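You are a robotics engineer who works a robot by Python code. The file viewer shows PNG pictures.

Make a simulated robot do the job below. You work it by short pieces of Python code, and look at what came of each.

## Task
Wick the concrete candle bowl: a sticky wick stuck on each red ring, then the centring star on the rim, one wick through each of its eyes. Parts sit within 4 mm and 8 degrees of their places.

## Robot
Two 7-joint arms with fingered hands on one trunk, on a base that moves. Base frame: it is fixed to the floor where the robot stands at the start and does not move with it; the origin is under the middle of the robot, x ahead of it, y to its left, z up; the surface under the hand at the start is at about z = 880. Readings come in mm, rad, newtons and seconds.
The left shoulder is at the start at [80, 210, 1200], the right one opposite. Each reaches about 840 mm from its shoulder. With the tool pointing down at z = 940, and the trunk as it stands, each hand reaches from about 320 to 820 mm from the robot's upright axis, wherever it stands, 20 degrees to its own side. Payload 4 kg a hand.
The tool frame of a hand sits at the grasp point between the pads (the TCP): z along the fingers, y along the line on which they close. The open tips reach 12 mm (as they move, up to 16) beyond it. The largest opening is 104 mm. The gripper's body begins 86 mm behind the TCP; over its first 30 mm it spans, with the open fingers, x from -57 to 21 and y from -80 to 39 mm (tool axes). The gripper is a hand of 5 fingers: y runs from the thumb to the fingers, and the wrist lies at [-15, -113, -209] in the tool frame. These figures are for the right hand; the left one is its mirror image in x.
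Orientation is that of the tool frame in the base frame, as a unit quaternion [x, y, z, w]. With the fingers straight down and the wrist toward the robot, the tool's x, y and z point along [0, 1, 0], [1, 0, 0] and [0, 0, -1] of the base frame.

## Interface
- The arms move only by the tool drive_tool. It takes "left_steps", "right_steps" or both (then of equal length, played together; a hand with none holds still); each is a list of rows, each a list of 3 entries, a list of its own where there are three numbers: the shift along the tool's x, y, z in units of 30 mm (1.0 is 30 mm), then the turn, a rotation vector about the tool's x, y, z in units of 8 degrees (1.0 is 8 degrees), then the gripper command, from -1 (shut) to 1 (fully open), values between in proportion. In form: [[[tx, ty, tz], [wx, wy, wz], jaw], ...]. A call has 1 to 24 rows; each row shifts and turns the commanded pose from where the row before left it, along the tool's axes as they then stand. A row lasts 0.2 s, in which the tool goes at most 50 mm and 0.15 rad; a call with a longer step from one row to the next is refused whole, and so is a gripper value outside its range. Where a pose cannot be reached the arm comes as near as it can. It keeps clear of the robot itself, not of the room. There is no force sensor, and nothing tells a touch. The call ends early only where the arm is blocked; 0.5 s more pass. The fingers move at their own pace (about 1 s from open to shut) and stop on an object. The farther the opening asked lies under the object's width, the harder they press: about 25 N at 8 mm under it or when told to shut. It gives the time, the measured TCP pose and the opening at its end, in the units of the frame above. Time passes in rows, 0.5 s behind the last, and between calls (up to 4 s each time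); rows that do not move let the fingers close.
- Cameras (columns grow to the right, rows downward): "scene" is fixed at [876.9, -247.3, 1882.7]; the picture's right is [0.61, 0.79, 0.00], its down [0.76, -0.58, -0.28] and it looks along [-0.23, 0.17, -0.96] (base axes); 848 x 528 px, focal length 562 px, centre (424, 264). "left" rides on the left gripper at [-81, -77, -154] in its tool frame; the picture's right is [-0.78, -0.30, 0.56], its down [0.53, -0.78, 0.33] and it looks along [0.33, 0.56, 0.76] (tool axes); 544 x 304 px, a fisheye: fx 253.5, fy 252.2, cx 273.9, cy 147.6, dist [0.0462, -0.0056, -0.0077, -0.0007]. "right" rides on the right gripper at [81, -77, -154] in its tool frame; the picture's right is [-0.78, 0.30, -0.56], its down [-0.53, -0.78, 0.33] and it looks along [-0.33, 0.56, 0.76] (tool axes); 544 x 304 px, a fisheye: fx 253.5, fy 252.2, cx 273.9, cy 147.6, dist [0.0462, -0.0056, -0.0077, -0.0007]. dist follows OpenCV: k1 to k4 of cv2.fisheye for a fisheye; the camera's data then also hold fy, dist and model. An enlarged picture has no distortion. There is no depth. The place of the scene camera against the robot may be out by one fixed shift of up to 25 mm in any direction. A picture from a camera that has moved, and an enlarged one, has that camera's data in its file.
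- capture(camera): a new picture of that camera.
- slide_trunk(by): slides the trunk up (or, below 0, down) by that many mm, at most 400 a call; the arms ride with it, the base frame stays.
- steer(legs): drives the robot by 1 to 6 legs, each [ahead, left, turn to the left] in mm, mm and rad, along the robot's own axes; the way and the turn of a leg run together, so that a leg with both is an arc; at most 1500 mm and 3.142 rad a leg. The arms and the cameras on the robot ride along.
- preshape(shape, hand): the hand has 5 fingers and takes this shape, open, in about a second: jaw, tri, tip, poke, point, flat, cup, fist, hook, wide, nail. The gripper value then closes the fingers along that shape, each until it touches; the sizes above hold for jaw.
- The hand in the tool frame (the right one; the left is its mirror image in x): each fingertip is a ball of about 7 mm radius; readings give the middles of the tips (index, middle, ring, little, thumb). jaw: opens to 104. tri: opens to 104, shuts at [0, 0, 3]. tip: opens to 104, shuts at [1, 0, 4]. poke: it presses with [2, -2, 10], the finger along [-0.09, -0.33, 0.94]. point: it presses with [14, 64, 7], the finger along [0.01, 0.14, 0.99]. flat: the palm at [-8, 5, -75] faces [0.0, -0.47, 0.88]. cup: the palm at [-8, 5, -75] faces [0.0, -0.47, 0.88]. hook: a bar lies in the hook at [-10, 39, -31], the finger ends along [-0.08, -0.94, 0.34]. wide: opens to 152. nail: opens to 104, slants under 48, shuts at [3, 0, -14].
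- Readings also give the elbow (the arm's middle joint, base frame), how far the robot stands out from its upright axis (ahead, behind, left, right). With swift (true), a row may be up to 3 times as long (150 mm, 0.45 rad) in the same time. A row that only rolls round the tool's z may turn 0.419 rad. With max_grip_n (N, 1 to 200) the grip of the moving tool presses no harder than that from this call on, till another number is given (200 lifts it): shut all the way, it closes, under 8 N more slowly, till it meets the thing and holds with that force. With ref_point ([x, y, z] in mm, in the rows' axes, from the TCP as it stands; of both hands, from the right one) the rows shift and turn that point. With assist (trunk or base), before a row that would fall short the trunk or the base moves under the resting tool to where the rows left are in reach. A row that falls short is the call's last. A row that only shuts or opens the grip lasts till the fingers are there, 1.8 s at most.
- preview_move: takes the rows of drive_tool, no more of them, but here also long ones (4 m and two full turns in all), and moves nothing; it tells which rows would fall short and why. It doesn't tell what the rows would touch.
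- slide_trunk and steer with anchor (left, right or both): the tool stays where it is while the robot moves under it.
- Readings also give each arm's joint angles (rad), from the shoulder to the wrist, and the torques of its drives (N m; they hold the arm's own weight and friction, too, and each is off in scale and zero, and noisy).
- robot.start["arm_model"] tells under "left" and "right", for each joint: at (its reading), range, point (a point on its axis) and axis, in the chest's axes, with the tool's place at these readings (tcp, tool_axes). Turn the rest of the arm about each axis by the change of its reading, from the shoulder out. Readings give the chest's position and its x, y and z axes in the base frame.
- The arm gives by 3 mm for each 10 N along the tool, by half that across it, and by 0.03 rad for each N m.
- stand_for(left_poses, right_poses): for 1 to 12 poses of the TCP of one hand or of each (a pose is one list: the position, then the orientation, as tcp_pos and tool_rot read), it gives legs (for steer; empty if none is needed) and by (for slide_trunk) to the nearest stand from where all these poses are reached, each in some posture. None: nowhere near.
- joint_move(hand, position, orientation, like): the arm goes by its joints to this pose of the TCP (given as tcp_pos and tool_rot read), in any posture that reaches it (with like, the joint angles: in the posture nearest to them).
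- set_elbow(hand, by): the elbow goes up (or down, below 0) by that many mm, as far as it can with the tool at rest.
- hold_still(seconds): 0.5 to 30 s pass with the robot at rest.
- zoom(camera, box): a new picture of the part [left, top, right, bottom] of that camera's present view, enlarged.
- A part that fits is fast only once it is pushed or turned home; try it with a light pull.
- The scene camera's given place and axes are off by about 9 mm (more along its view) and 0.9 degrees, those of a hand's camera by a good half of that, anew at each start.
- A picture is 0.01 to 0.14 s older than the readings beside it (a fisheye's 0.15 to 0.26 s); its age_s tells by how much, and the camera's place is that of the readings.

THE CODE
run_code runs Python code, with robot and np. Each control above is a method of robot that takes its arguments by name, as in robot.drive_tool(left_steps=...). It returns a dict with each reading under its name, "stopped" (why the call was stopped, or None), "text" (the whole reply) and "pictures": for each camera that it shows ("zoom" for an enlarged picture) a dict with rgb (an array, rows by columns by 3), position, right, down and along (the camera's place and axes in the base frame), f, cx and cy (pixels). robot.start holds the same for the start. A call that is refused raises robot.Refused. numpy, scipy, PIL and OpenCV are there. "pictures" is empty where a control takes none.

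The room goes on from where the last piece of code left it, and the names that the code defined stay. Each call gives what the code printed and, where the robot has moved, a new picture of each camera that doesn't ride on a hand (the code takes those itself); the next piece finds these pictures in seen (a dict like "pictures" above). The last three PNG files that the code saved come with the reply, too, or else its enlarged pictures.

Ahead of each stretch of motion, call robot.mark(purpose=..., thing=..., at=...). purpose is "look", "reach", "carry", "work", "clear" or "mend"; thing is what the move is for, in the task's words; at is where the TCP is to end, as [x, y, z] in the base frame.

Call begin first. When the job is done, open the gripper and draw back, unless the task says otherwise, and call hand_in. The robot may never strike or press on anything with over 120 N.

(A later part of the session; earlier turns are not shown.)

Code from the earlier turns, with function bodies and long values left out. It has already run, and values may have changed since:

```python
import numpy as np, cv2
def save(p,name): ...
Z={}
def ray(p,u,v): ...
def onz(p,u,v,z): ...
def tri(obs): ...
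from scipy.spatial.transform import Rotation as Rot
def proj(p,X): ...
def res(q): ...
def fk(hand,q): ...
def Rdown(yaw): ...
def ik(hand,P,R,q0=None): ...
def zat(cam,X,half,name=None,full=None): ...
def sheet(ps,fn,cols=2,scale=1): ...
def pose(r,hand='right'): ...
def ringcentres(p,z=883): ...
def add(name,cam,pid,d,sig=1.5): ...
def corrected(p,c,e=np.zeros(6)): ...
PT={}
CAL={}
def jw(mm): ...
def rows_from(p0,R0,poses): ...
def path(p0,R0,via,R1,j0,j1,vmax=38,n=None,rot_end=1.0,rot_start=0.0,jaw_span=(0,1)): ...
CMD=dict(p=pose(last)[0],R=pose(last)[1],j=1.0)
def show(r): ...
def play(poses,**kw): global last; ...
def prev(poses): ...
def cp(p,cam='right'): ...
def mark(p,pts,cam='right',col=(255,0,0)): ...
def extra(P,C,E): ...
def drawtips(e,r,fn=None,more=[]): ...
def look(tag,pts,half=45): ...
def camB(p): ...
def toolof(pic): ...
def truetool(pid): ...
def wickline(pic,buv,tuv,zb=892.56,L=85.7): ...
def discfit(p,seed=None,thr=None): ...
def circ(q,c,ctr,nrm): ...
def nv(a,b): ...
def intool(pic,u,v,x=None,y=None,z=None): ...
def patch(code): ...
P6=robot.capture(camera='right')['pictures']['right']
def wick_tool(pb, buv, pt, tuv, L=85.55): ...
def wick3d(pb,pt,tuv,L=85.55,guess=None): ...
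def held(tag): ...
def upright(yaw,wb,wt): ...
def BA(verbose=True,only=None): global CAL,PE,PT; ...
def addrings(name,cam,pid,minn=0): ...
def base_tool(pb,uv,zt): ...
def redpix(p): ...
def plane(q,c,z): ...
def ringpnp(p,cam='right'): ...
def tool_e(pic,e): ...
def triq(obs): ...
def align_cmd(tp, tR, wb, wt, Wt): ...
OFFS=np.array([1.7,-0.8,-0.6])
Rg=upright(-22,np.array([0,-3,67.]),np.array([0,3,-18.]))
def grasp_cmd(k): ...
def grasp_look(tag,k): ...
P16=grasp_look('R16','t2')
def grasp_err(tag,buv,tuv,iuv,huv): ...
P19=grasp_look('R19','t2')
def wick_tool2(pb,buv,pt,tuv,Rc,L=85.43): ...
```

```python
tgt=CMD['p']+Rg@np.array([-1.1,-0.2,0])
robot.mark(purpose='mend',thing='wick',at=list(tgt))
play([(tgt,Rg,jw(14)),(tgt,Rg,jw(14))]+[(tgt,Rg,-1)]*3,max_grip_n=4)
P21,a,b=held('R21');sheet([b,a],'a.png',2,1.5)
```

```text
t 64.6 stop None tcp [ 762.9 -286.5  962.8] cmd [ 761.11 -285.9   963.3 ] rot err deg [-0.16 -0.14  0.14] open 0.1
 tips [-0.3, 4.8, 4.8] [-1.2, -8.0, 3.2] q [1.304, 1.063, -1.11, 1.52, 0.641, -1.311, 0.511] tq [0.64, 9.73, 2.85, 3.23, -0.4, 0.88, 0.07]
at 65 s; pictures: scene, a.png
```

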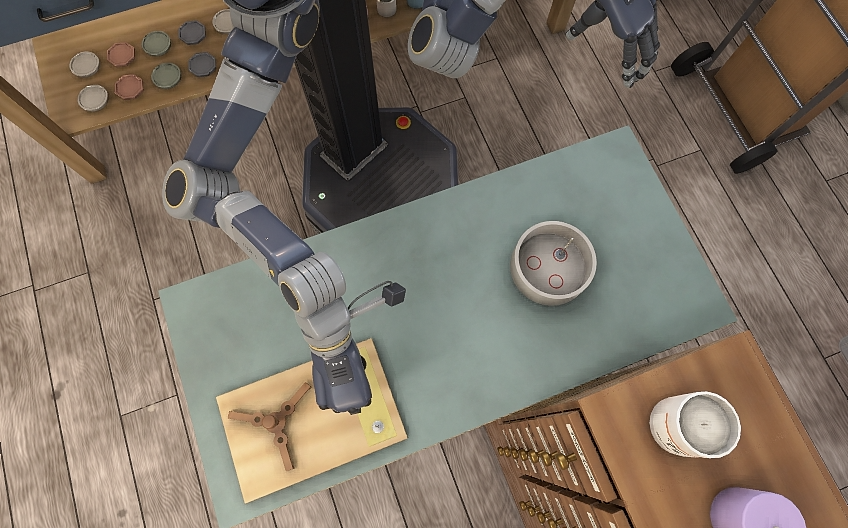

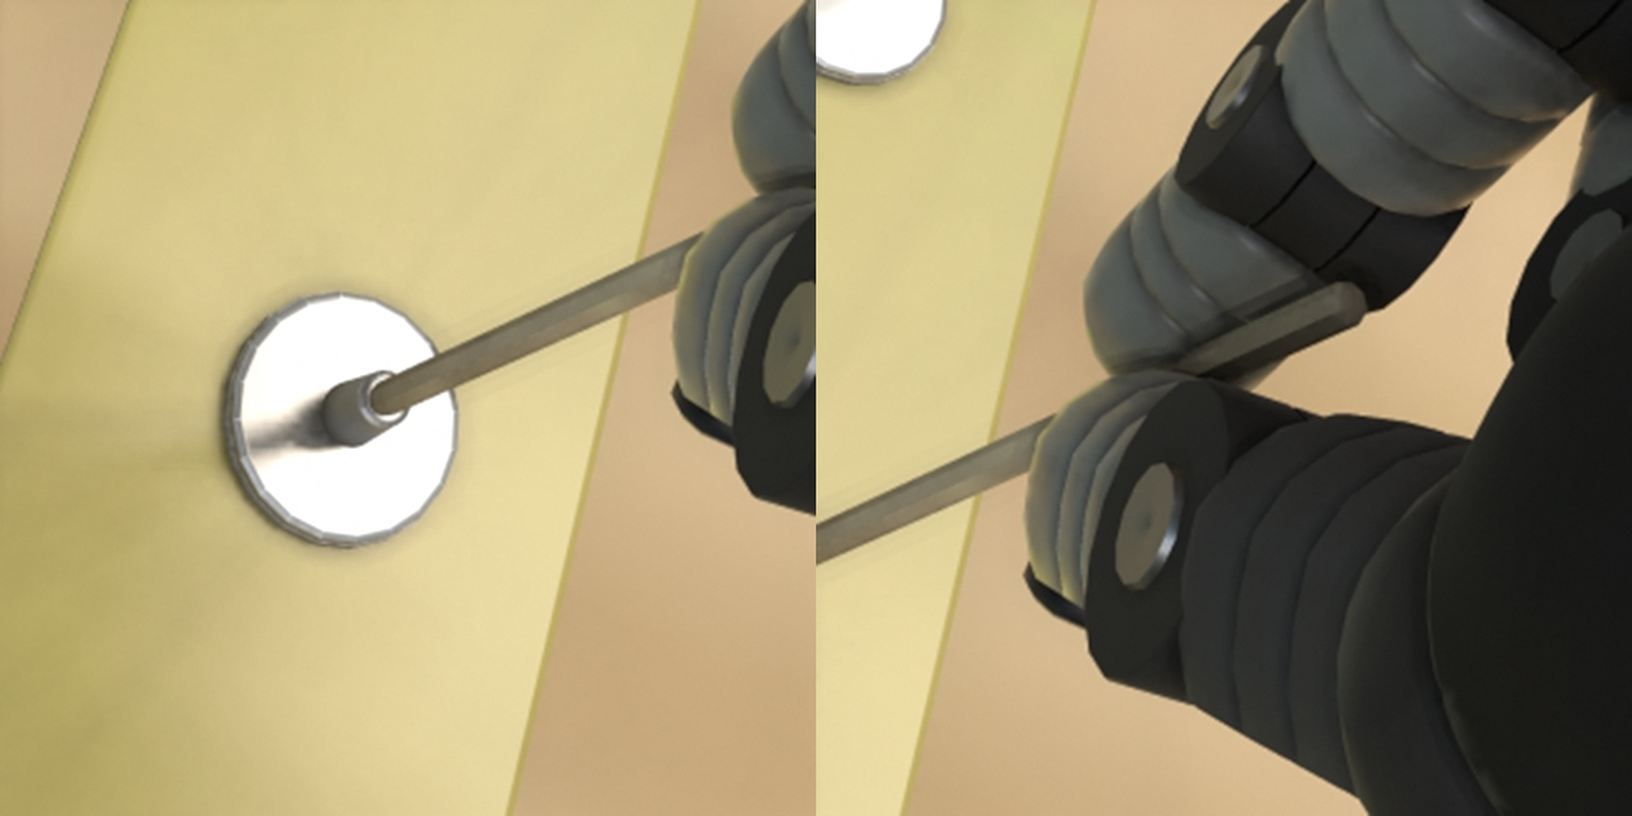

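```python
wb=base_tool(Z['R21b'],(347/1.5,417/1.5),68.0);wt=intool(Z['R21f'],(1346-816)/1.5,303/1.5,z=68.0-85.2);print(wb,wt)
Rp=upright(12,wb,wt)
tgt=PT['rC']+[0,0,1.6+8]-Rp@wb-OFFS
p0=CMD['p'].copy()
ps=path(p0,CMD['R'],[p0+[0,0,14],p0+[2,14,42],[778,-130,1028],tgt+[-3,-35,60],tgt+[0,-3,48],tgt+[0,0,25],tgt],Rp,-1,-1,vmax=36,rot_start=.1,rot_end=.8)
ps+=[ps[-1]]*2
for P,R_,j in ps: print(P,(P+OFFS+R_@wb))
pv=prev(ps)
def place_look(tag,k):
    F,a,b=held(tag);c=zat('right',[775,117,895],58,tag+'bowl',F);sheet([b,a],'a.png',2,1.5)
    e=ringpnp(c);tp,tR=tool_e(F,e);print('true tcp',tp,'minus cmd',tp-CMD['p'])
    s=zat('scene',PT[k],26,tag+'s');sheet([s],'b.png',1,1.5);return e,tp,tR
if 'every row' in pv['text']:
    robot.mark(purpose='carry',thing='wick',at=list(tgt));play(ps);e,tp,tR=place_look('R22','rC')
```

```text
[ 1.99 -5.48 68.  ] [  2.11   0.51 -17.2 ]
[ 761.11 -285.9   967.88] [ 762.93 -284.6   899.06]
[ 761.14 -285.69  980.2 ] [ 762.96 -284.39  911.38]
[ 762.23 -278.26  998.65] [ 764.05 -276.96  929.84]
[ 765.14 -254.88 1012.24] [ 766.89 -253.58  943.43]
[ 768.63 -221.7  1019.8 ] [ 770.26 -220.39  950.99]
[ 772.09 -187.29 1024.34] [ 773.59 -185.97  955.52]
[ 775.6  -152.68 1027.03] [ 776.96 -151.37  958.22]
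[ 779.32 -118.01 1028.34] [ 780.55 -116.72  959.52]
[ 783.28  -83.35 1029.2 ] [784.38 -82.08 960.38]
[ 787.36  -48.71 1029.9 ] [788.33 -47.47 961.08]
[ 791.45  -14.06 1030.43] [792.29 -12.86 961.62]
[ 795.45   20.6  1030.8 ] [796.17  21.75 961.99]
[ 799.24   55.28 1030.99] [799.84  56.39 962.17]
[ 802.64   88.96 1027.58] [803.23  90.05 958.77]
[ 803.82  104.87 1007.97] [804.4  105.97 939.16]
[803.82 105.64 987.92] [804.4  106.73 919.1 ]
[803.82 105.64 975.59] [804.4  106.73 906.77]
[803.82 105.64 971.01] [804.4  106.73 902.19]
[803.82 105.64 971.01] [804.4  106.73 902.19]
[803.82 105.64 971.01] [804.4  106.73 902.19]
20 every row is in reach
right fingertips at the last pose, as now bent (base frame): [[809.0, 108.0, 966.0], [799.0, 96.0, 1023.0], [798.0, 79.0, 1031.0], [799.0, 68.0, 1035.0], [797.0, 103.0, 967.0]]
t 68.7 stop None tcp [803.4 106.  970.2] cmd [803.82 105.64 971.01] rot err deg [-0.14 -0.4   0.17] open 0.1
 tips [2.0, 5.1, 4.2] [0.2, -9.1, 2.2] q [0.513, 1.196, -1.216, 1.424, 0.649, -1.297, 0.74] tq [0.76, 10.01, 3.11, 2.84, -0.52, 0.79, 0.07]
pnp [ 1.13 -0.88  0.03] [-0.02 -0.    0.02] rms 0.6022027316109072 8192
true tcp [804.6  105.54 970.31] minus cmd [ 0.78 -0.09 -0.7 ]
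at 69 s; pictures: scene, a.png, b.png
```

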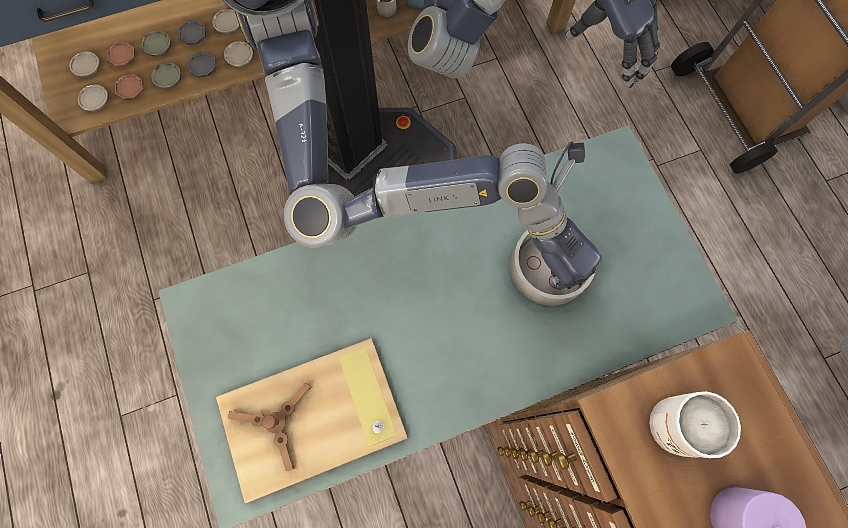

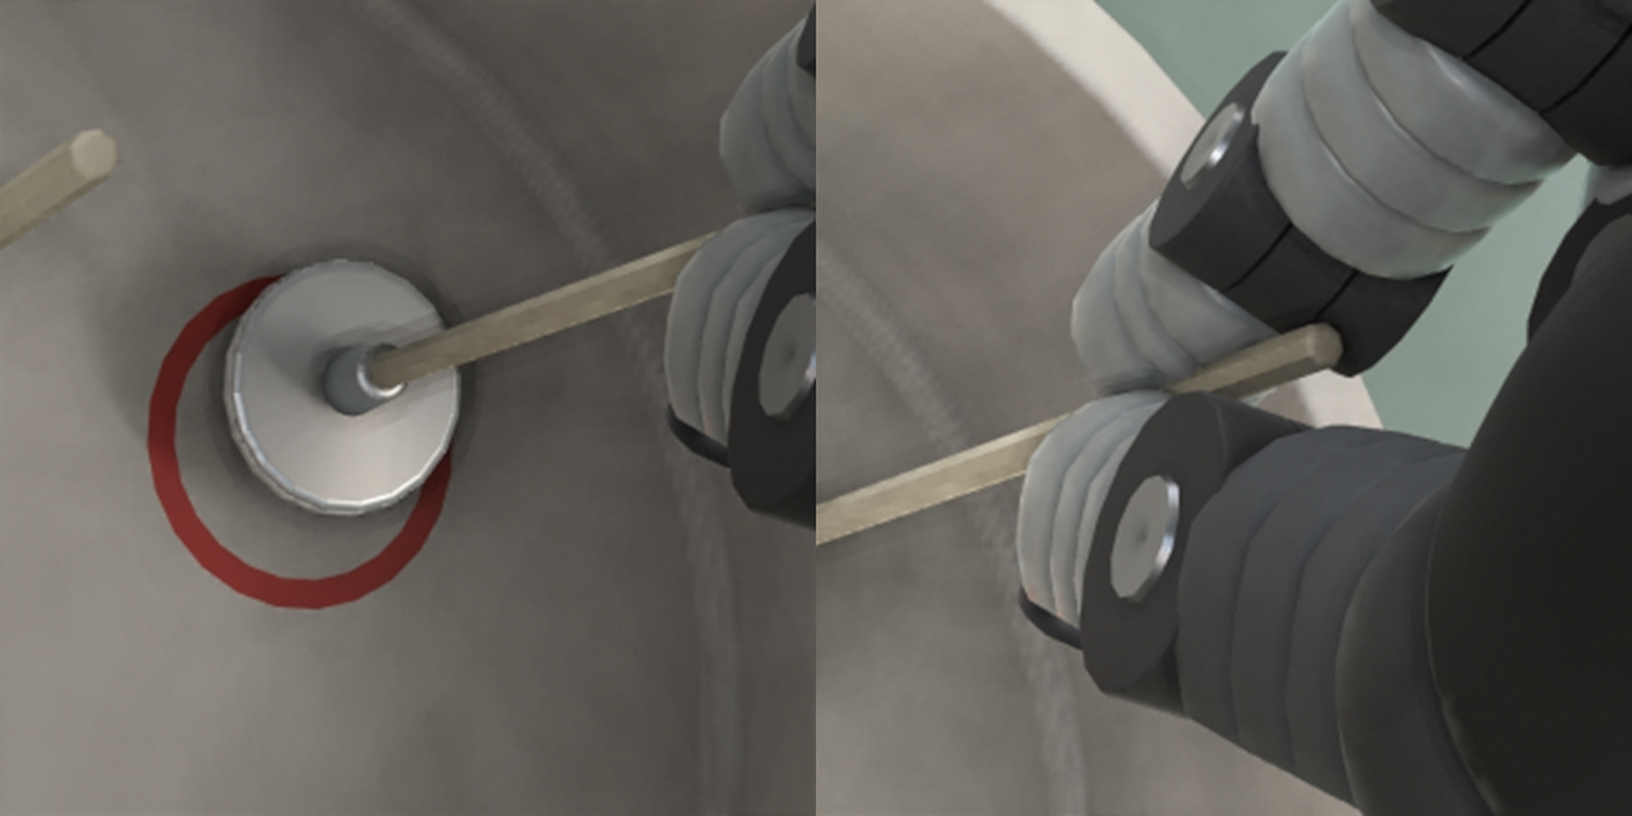

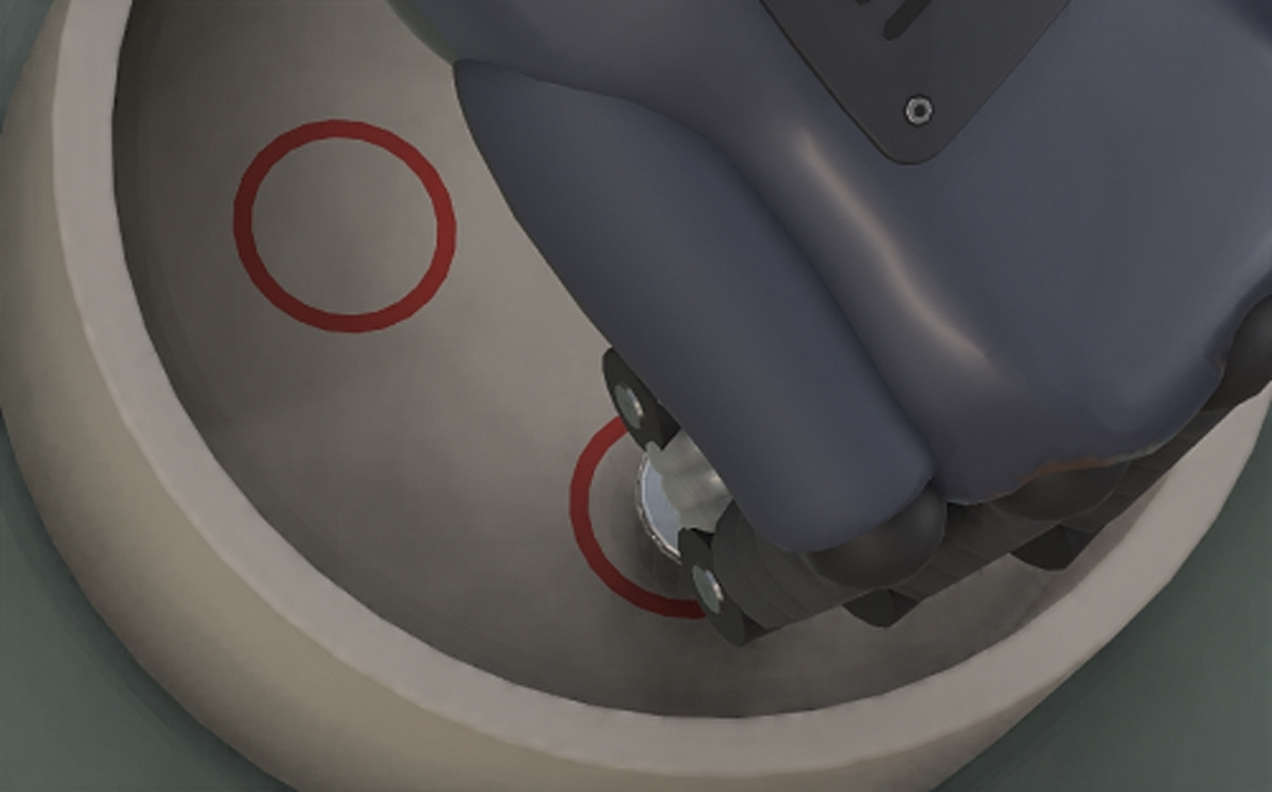

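```python
def held_pose(tag,k,buv,tuv,suv=None,zt=68.0):
    global wb,wt
    if suv:
        qh=corrected(Z[tag+'b'],CAL['right'],e);qs=corrected(Z[tag+'s'],CAL['scene'],PE['s'])
        W,er=tri([(qh,buv[0]/1.5,buv[1]/1.5),(qs,suv[0]/1.5,suv[1]/1.5)]);print('triangulated',W-PT[k],er,'tool',tR.T@(W-tp))
    wb=base_tool(Z[tag+'b'],(buv[0]/1.5,buv[1]/1.5),zt);wt=intool(Z[tag+'f'],(tuv[0]-816)/1.5,tuv[1]/1.5,z=zt-85.3)
    print('wb',wb,'wt',wt,'at pinch',wb+(wt-wb)*(3.5-zt)/(-85.3),'W',tp+tR@wb-PT[k],'tilt',np.degrees((tR@(wt-wb))[:2]/85.4))
held_pose('R22','rC',(347,382.5),(1324,345),(718,490))
```

```text
triangulated [1.51 1.91 8.98] [0.2, 0.2] tool [ 2.77 -3.04 68.7 ]
wb [ 3.1  -3.07 68.  ] wt [  2.68  -2.63 -17.3 ] at pinch [ 2.78 -2.74  3.5 ] W [1.36 2.22 9.67] tilt [-3.7  -1.07]
at 69 s; pictures: none, as the robot has not moved
```

```python
held_pose('R22','rC',(347,382.5),(1324,345),zt=68.4)
pc,Rp=align_cmd(tp,tR,wb,wt,PT['rC']+[0.2,-0.2,1.6]);print(pc)
robot.mark(purpose='carry',thing='wick',at=list(pc))
play([(pc+[0,0,dz],Rp,-1) for dz in (5.5,3,0.8,-1.5)])
P23,a,b=held('R23');sheet([b,a],'a.png',2,1.5)
```

```text
wb [ 2.96 -2.94 68.4 ] wt [  2.46  -2.42 -16.9 ] at pinch [ 2.58 -2.54  3.5 ] W [1.54 2.12 9.28] tilt [-3.63 -1.11]
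[806.82 104.65 963.32]
t 69.9 stop None tcp [806.8 105.1 961.6] cmd [806.82 104.65 961.82] rot err deg [ 0.09 -0.22  0.01] open 0.1
 tips [2.0, 5.1, 4.2] [0.2, -9.1, 2.2] q [0.48, 1.211, -1.199, 1.346, 0.703, -1.318, 0.695] tq [0.76, 10.28, 2.75, 2.21, -0.4, 0.77, -0.06]
at 70 s; pictures: scene, a.png
```

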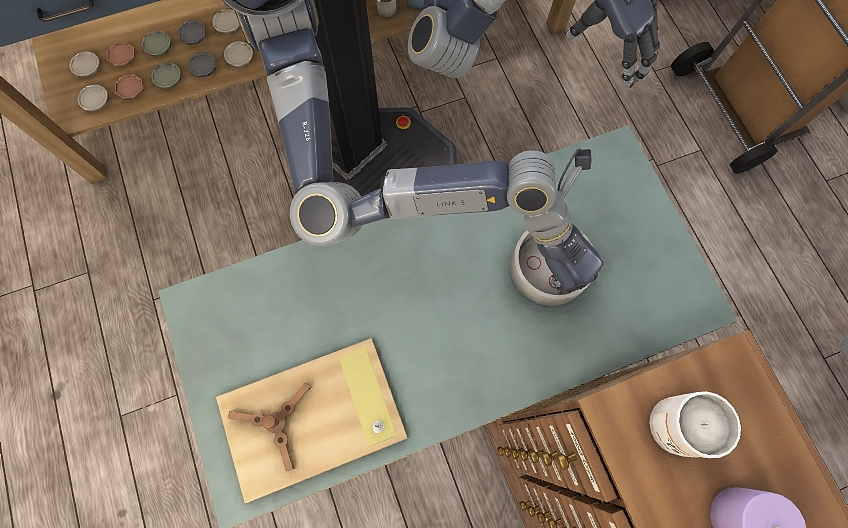

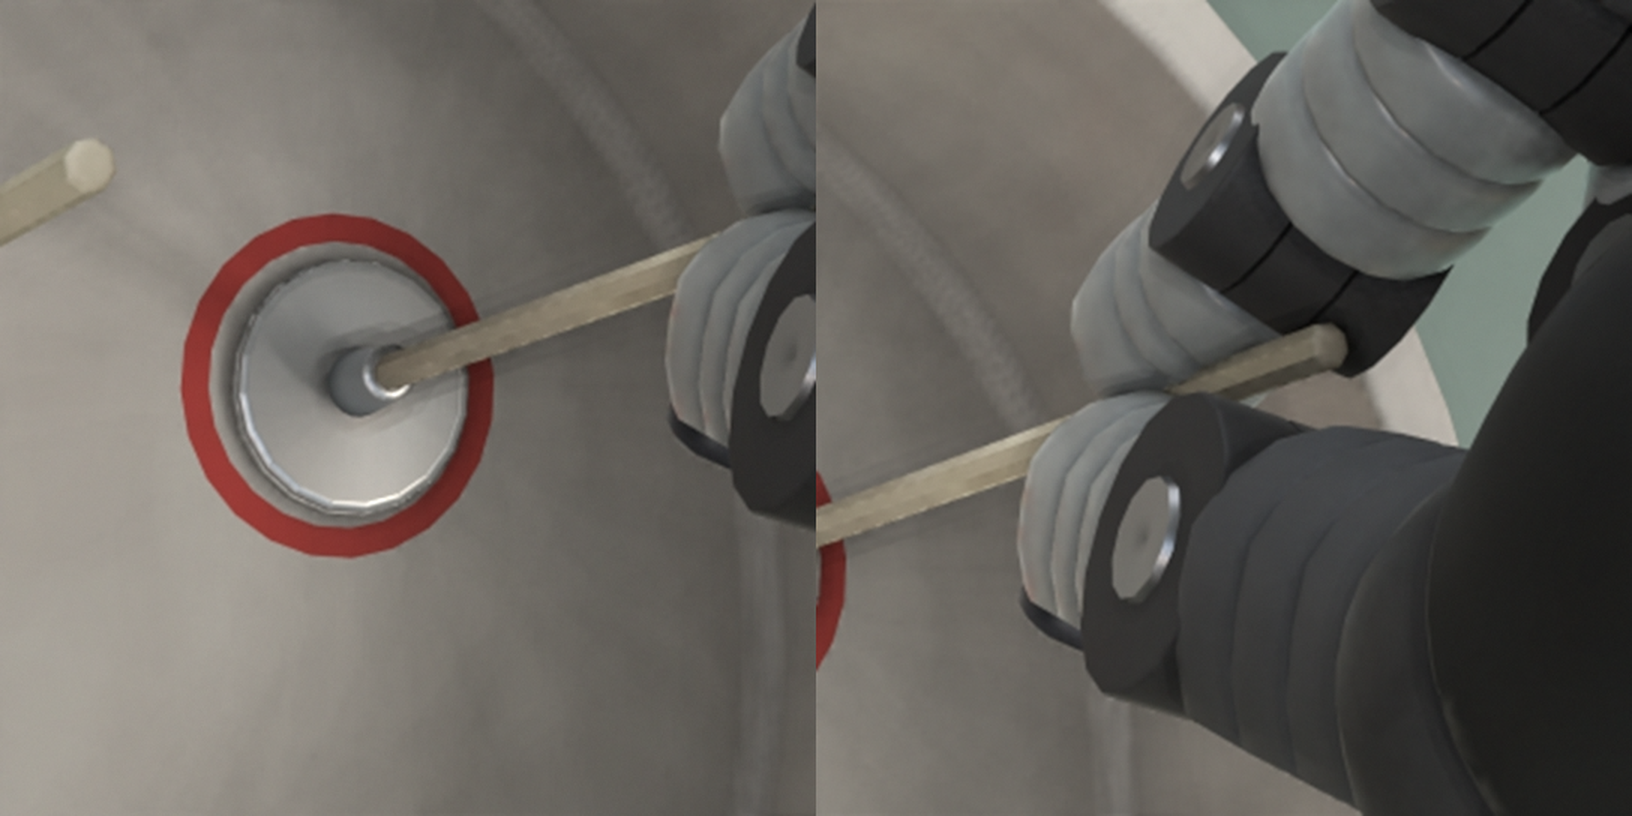

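```python
robot.mark(purpose='work',thing='wick',at=list(pc+[0,0,-7.5]))
play([(pc+[0,0,-dz],Rp,-1) for dz in (2.5,4.2,6,7.5,7.5,7.5,7.5,7.5)],max_grip_n=7)
e,tp,tR=place_look('R24','rC')
```

```text
t 71.6 stop None tcp [807.7 105.1 955.7] cmd [806.82 104.65 955.82] rot err deg [-0.09 -0.08  0.01] open 0.1
 tips [2.2, 2.8, 4.0] [1.0, -3.9, 2.5] q [0.482, 1.197, -1.206, 1.342, 0.693, -1.306, 0.695] tq [0.63, 10.77, 3.08, 2.6, -0.55, 0.78, 0.09]
pnp [ 0.76 -0.08  0.53] [-0.01 -0.01  0.02] rms 0.6058846438258604 9929
true tcp [807.96 104.13 955.38] minus cmd [ 1.14 -0.51 -0.44]
at 72 s; pictures: scene, a.png, b.png
```

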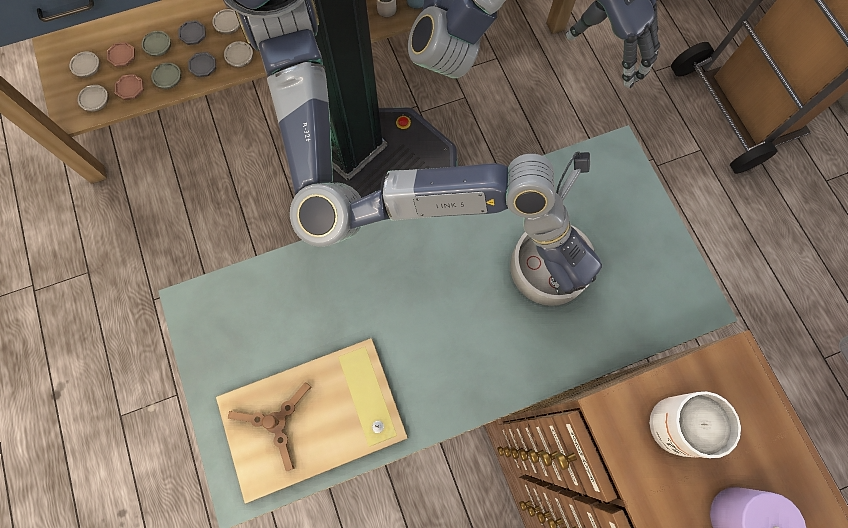

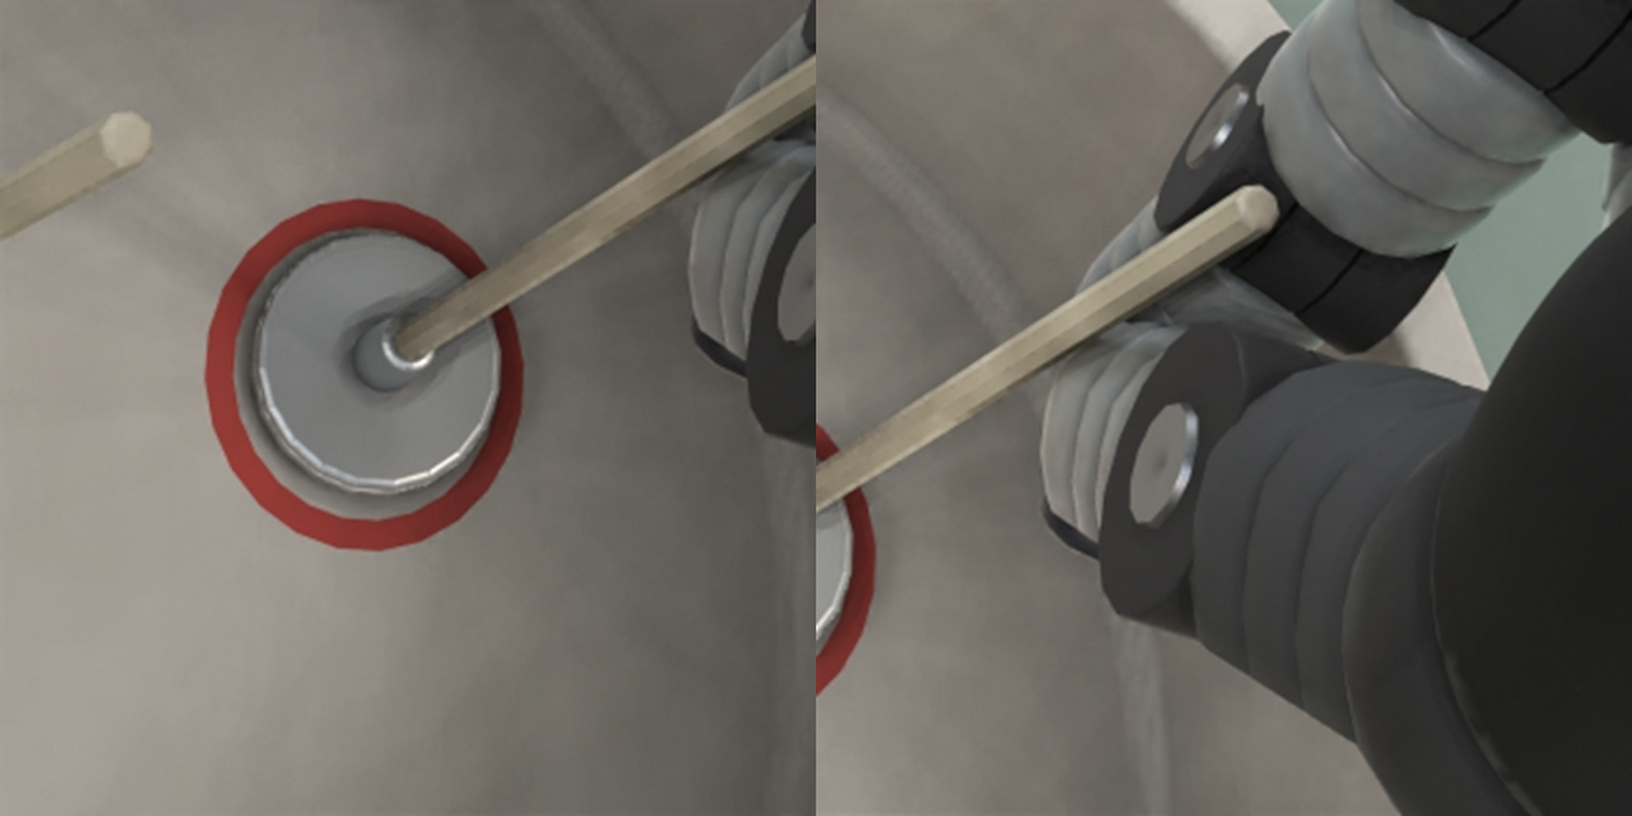

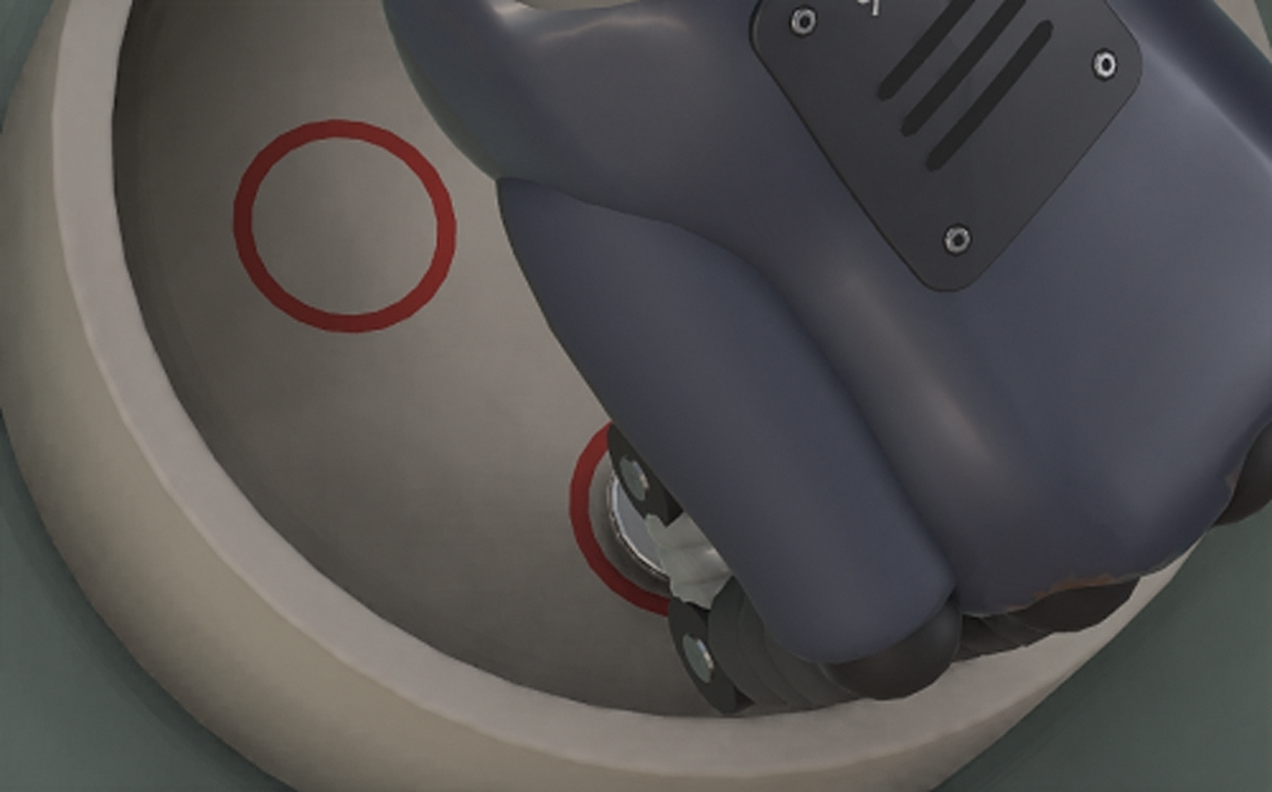

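```python
p0=CMD['p'].copy();OFF2=tp-CMD['p'];xh=Rp[:,0].copy();xh[2]=0
Rq=Rdown(12)
PRESS=np.array([1.4,-0.4,10.2])      # under the two shut tips
top=PT['rC']+[0.7,0.3,86.8]
hov=top+[0,0,6]-Rq@PRESS-OFF2;print(hov,p0)
ps=[(p0-4*xh,Rp,-1),(p0-9*xh,Rp,-1),(p0-11*xh+[0,0,8],Rp,-1),(p0-11*xh+[0,0,26],Rq,-1),(np.r_[(p0-8*xh)[:2],hov[2]+1],Rq,-1),(hov+[0,0,1],Rq,-1),(hov,Rq,-1),(hov,Rq,-1),(hov,Rq,-1)]
robot.mark(purpose='mend',thing='wick',at=list(hov))
play(ps)
def top_look(tag,k):
    F=robot.capture(camera='right')['pictures']['right'];p,R=toolof(F)
    a=zat('right',p+R@np.array([0,0,12.]),30,tag+'f',F);b=zat('right',PT[k]+[0,0,5],24,tag+'b',F)
    c=zat('right',[775,117,895],58,tag+'bowl',F);sheet([b,a],'a.png',2,1.5)
    e=ringpnp(c);tp,tR=tool_e(F,e);print('true tcp',tp,'minus cmd',tp-CMD['p'])
    s=zat('scene',PT[k],26,tag+'s');sheet([s],'b.png',1,1.5);return e,tp,tR
e,tp,tR=top_look('R25','rC')
```

```text
[804.65 106.26 996.03] [806.82 104.65 955.82]
t 73.5 stop None tcp [805.3 106.8 994.8] cmd [804.65 106.26 996.03] rot err deg [-0.29 -0.36  0.02] open 0.1
 tips [2.2, 2.8, 4.0] [1.0, -3.9, 2.5] q [0.469, 1.274, -1.164, 1.358, 0.749, -1.382, 0.693] tq [0.67, 10.59, 3.03, 2.35, -0.52, 0.93, 0.04]
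pnp [ 0.34 -0.84  0.19] [-0.02 -0.01  0.02] rms 0.5989334209892335 7183
true tcp [805.4  106.14 995.82] minus cmd [ 0.76 -0.12 -0.22]
at 74 s; pictures: scene, a.png, b.png
```

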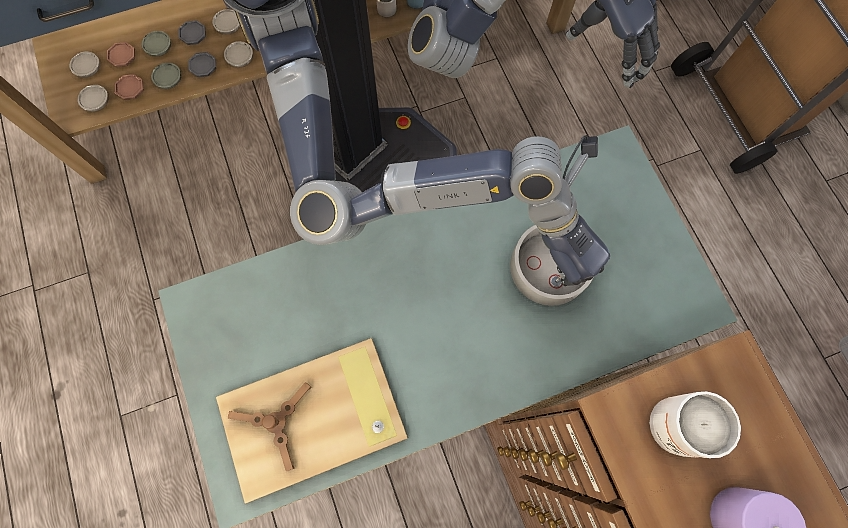

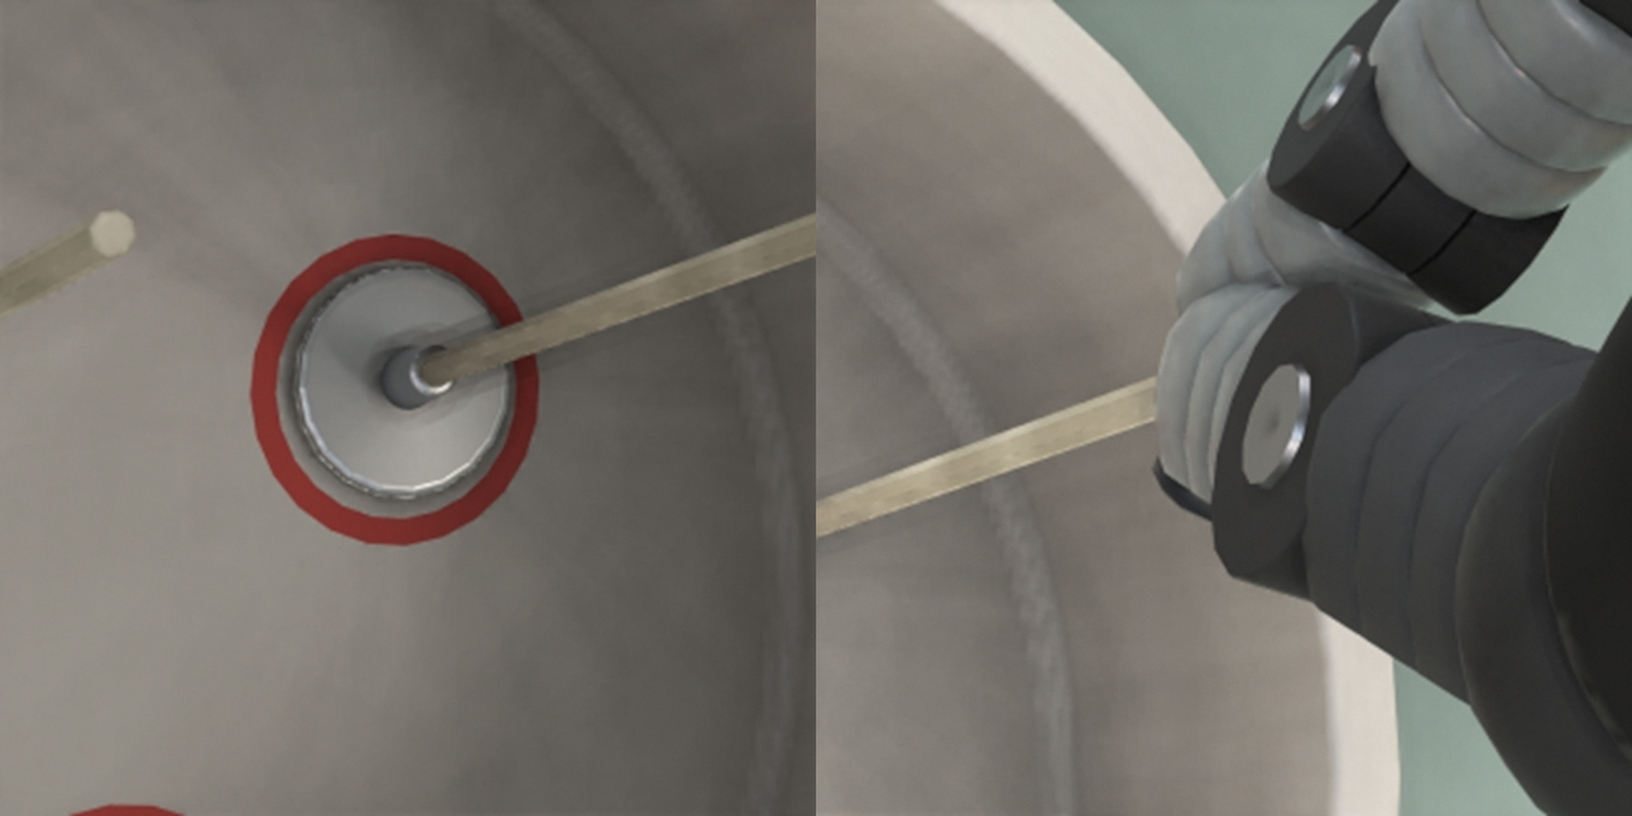

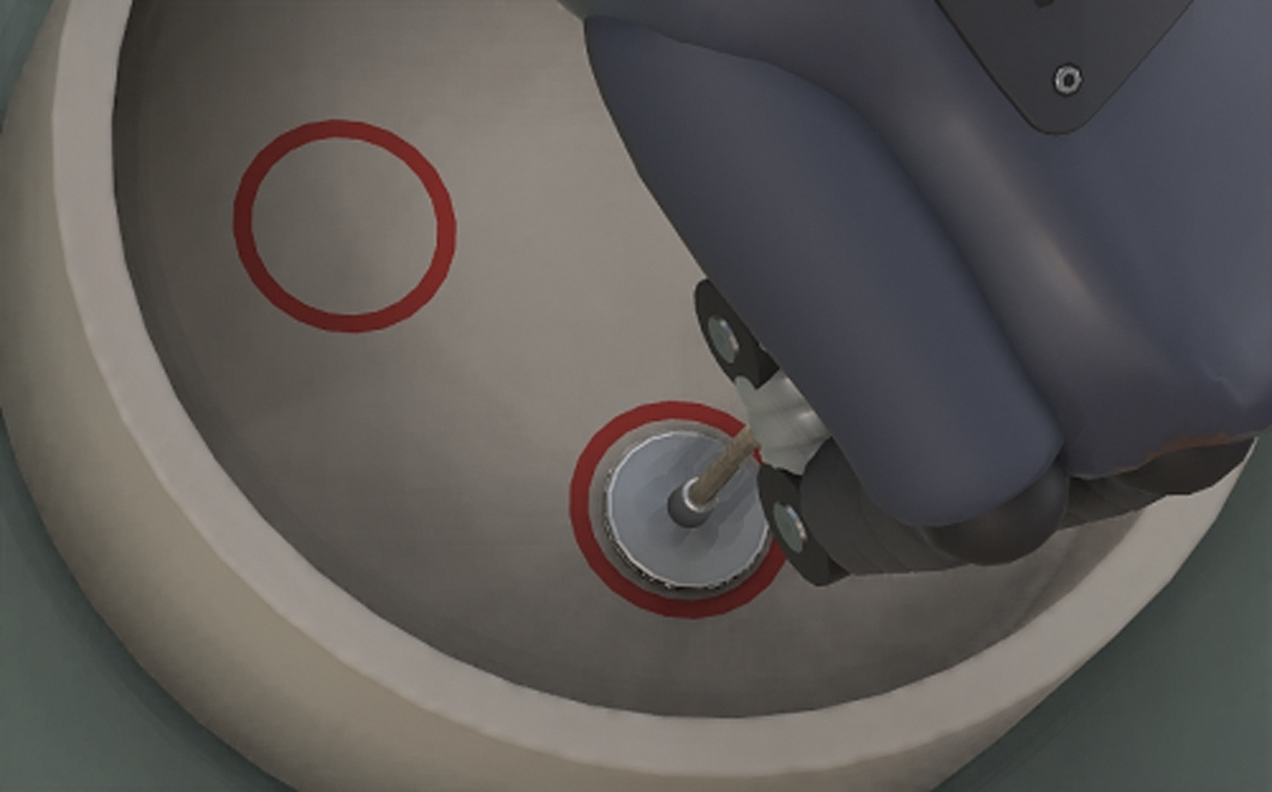

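```python
def stand_pose(tag,k,buv,suv=None):
    qh=corrected(Z[tag+'b'],CAL['right'],e);W=onz(qh,buv[0]/1.5,buv[1]/1.5,PT[k][2]+1.5);print('hand cam',W-PT[k])
    if suv:
        qs=corrected(Z[tag+'s'],CAL['scene'],PE['s']);W2=onz(qs,suv[0]/1.5,suv[1]/1.5,PT[k][2]+1.5);print('scene',W2-PT[k],tri([(qh,buv[0]/1.5,buv[1]/1.5),(qs,suv[0]/1.5,suv[1]/1.5)])[0]-PT[k])
    T=W+[0,0,85.4];print('top in tool',tR.T@(T-tp));return W,T
W2_,T=stand_pose('R25','rC',(404,379),(688.5,509))
qf=corrected(Z['R25f'],CAL['right'],e);print(proj(qf,[T,T-[0,0,15],T-[0,0,40]])*1.5+[816,0])
print('thumb',intool(Z['R25f'],(1157+131-816)/1.5,(284+131)/1.5,z=3.0),'index',intool(Z['R25f'],(1176+99-816)/1.5,295/1.5,z=3.8))
```

```text
hand cam [0.34 0.46 1.5 ]
scene [0.55 0.19 1.5 ] [0.51 0.35 1.04]
top in tool [ 1.23 -0.51 16.32]
[[1173.26  389.98]
 [1064.2   428.94]
 [ 906.24  485.36]]
thumb [-0.77 -3.94  3.  ] index [2.49 3.11 3.8 ]
at 74 s; pictures: none, as the robot has not moved
```

```python
p0=CMD['p'].copy()
robot.mark(purpose='work',thing='wick',at=list(p0+[0,0,-11.5]))
play([(p0+[0,0,-dz],Rq,-1) for dz in (3.5,6,8,10,11.5,11.5,11.5,11.5,11.5)])
e,tp,tR=top_look('R26','rC')
```

```text
t 75.4 stop None tcp [805.7 106.9 985.3] cmd [804.65 106.26 984.53] rot err deg [-0.11 -0.5   0.02] open 0.1
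 tips [2.2, 2.8, 4.0] [-0.5, -3.4, 2.0] q [0.471, 1.251, -1.173, 1.358, 0.731, -1.363, 0.695] tq [0.84, 9.65, 2.2, 2.08, -0.34, 0.22, -0.04]
pnp [-0.07 -1.16  0.2 ] [-0.02 -0.    0.01] rms 0.6021228066668062 7731
true tcp [805.34 106.3  985.65] minus cmd [0.69 0.04 1.11]
at 75 s; pictures: scene, a.png, b.png
```

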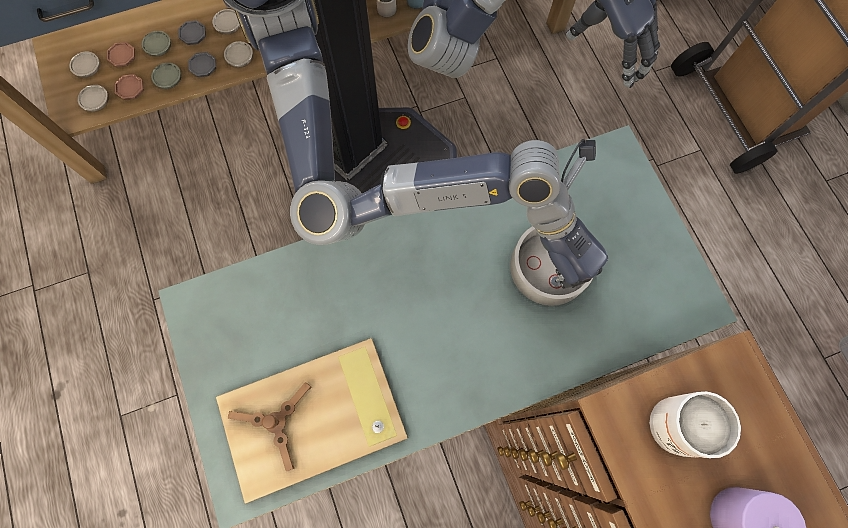

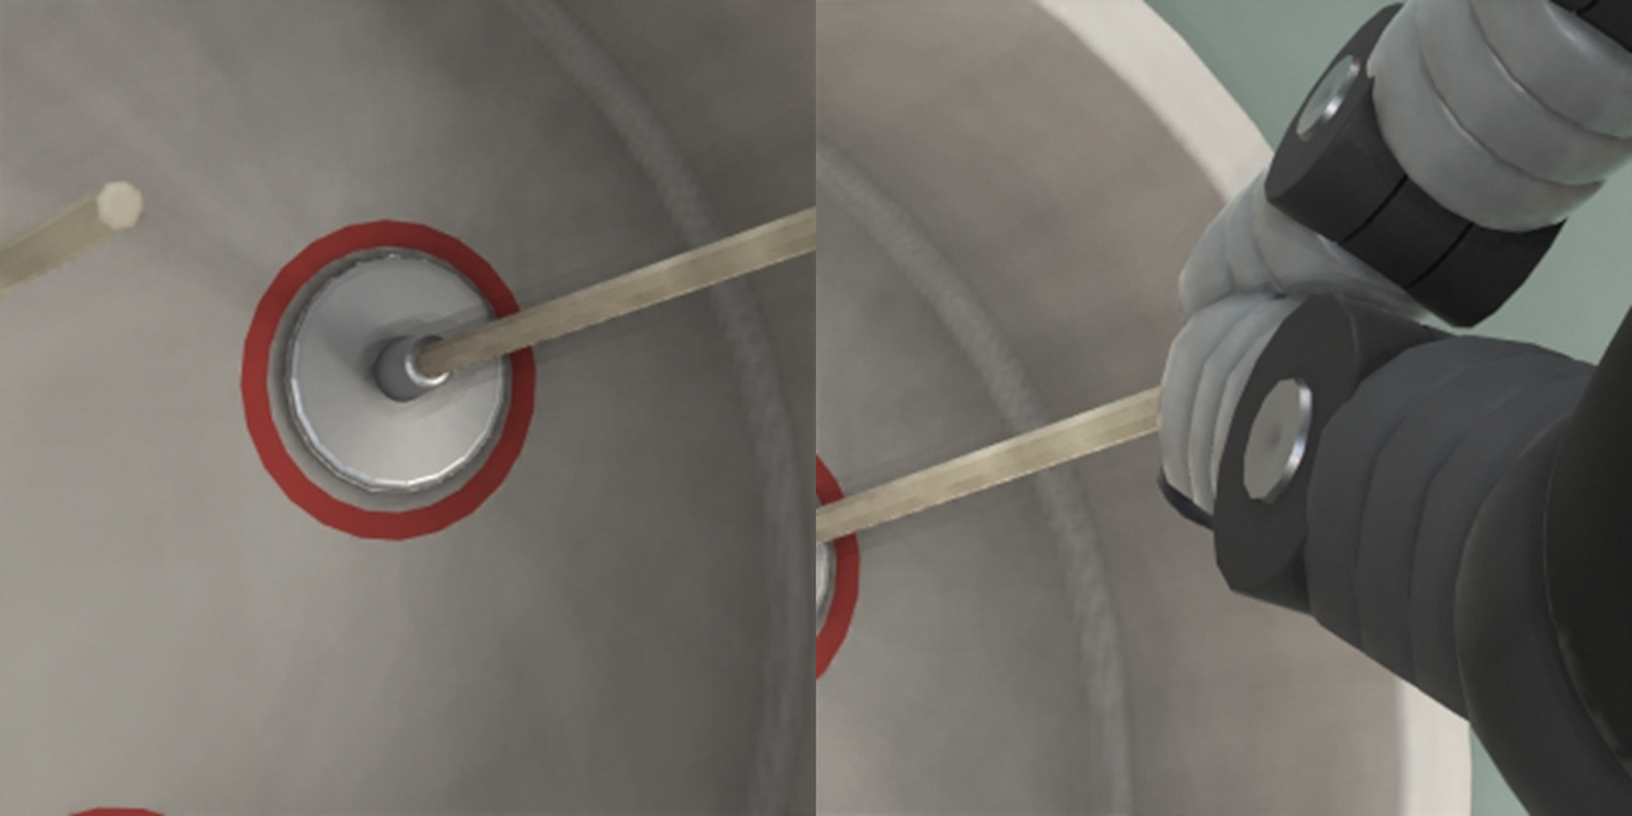

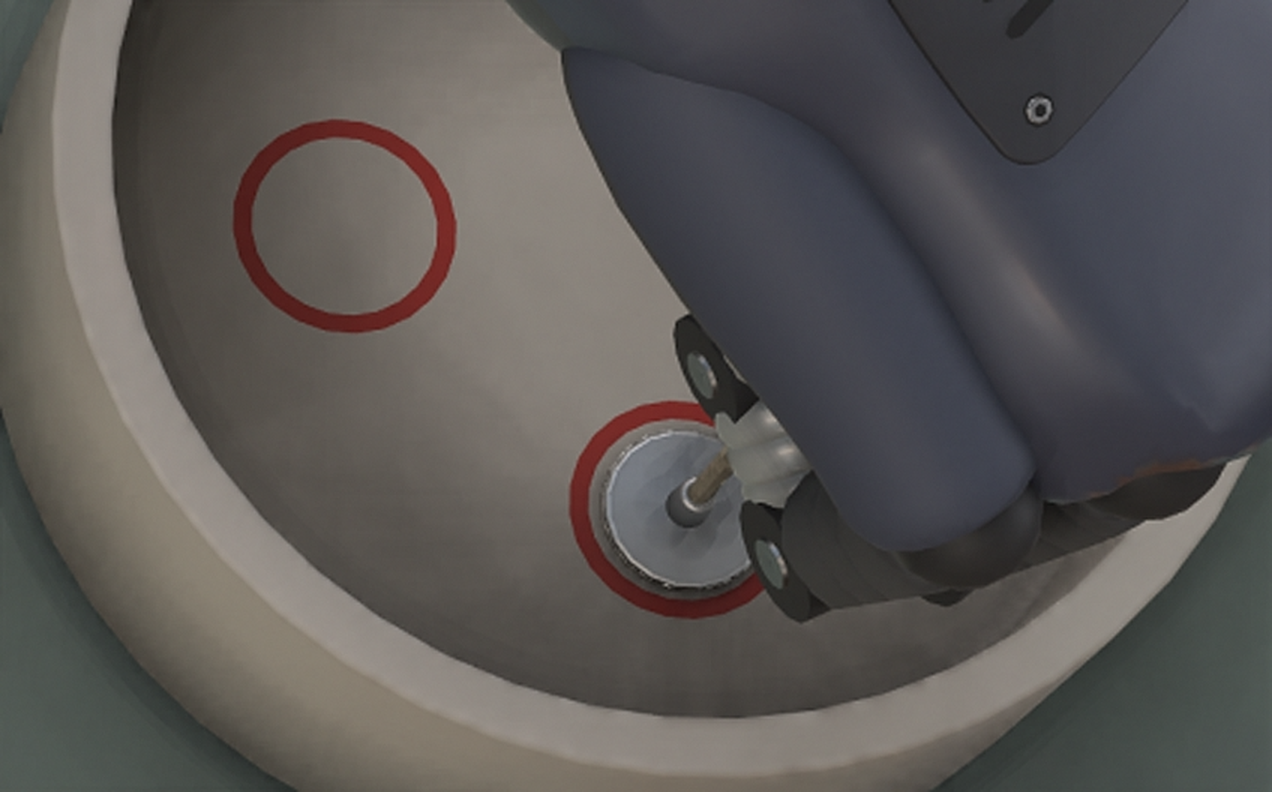

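```python
robot.mark(purpose='work',thing='wick',at=list(p0+[0,0,-15]))
play([(p0+[0,0,-dz],Rq,-1) for dz in (13.3,15,15,15,15,15)])
e,tp,tR=top_look('R27','rC')
```

```text
t 77.1 stop None tcp [805.1 106.3 979.5] cmd [804.65 106.26 981.03] rot err deg [-0.18  0.14  0.02] open 0.1
 tips [2.2, 2.8, 4.0] [-0.2, -3.1, 2.0] q [0.471, 1.244, -1.175, 1.349, 0.735, -1.361, 0.689] tq [0.48, 11.34, 2.83, 2.71, -0.51, 0.82, 0.06]
pnp [-0.22 -0.39  0.19] [-0.02  0.01  0.07] rms 0.6049254294709159 8059
true tcp [805.14 105.45 980.21] minus cmd [ 0.49 -0.81 -0.82]
at 77 s; pictures: scene, a.png, b.png
```

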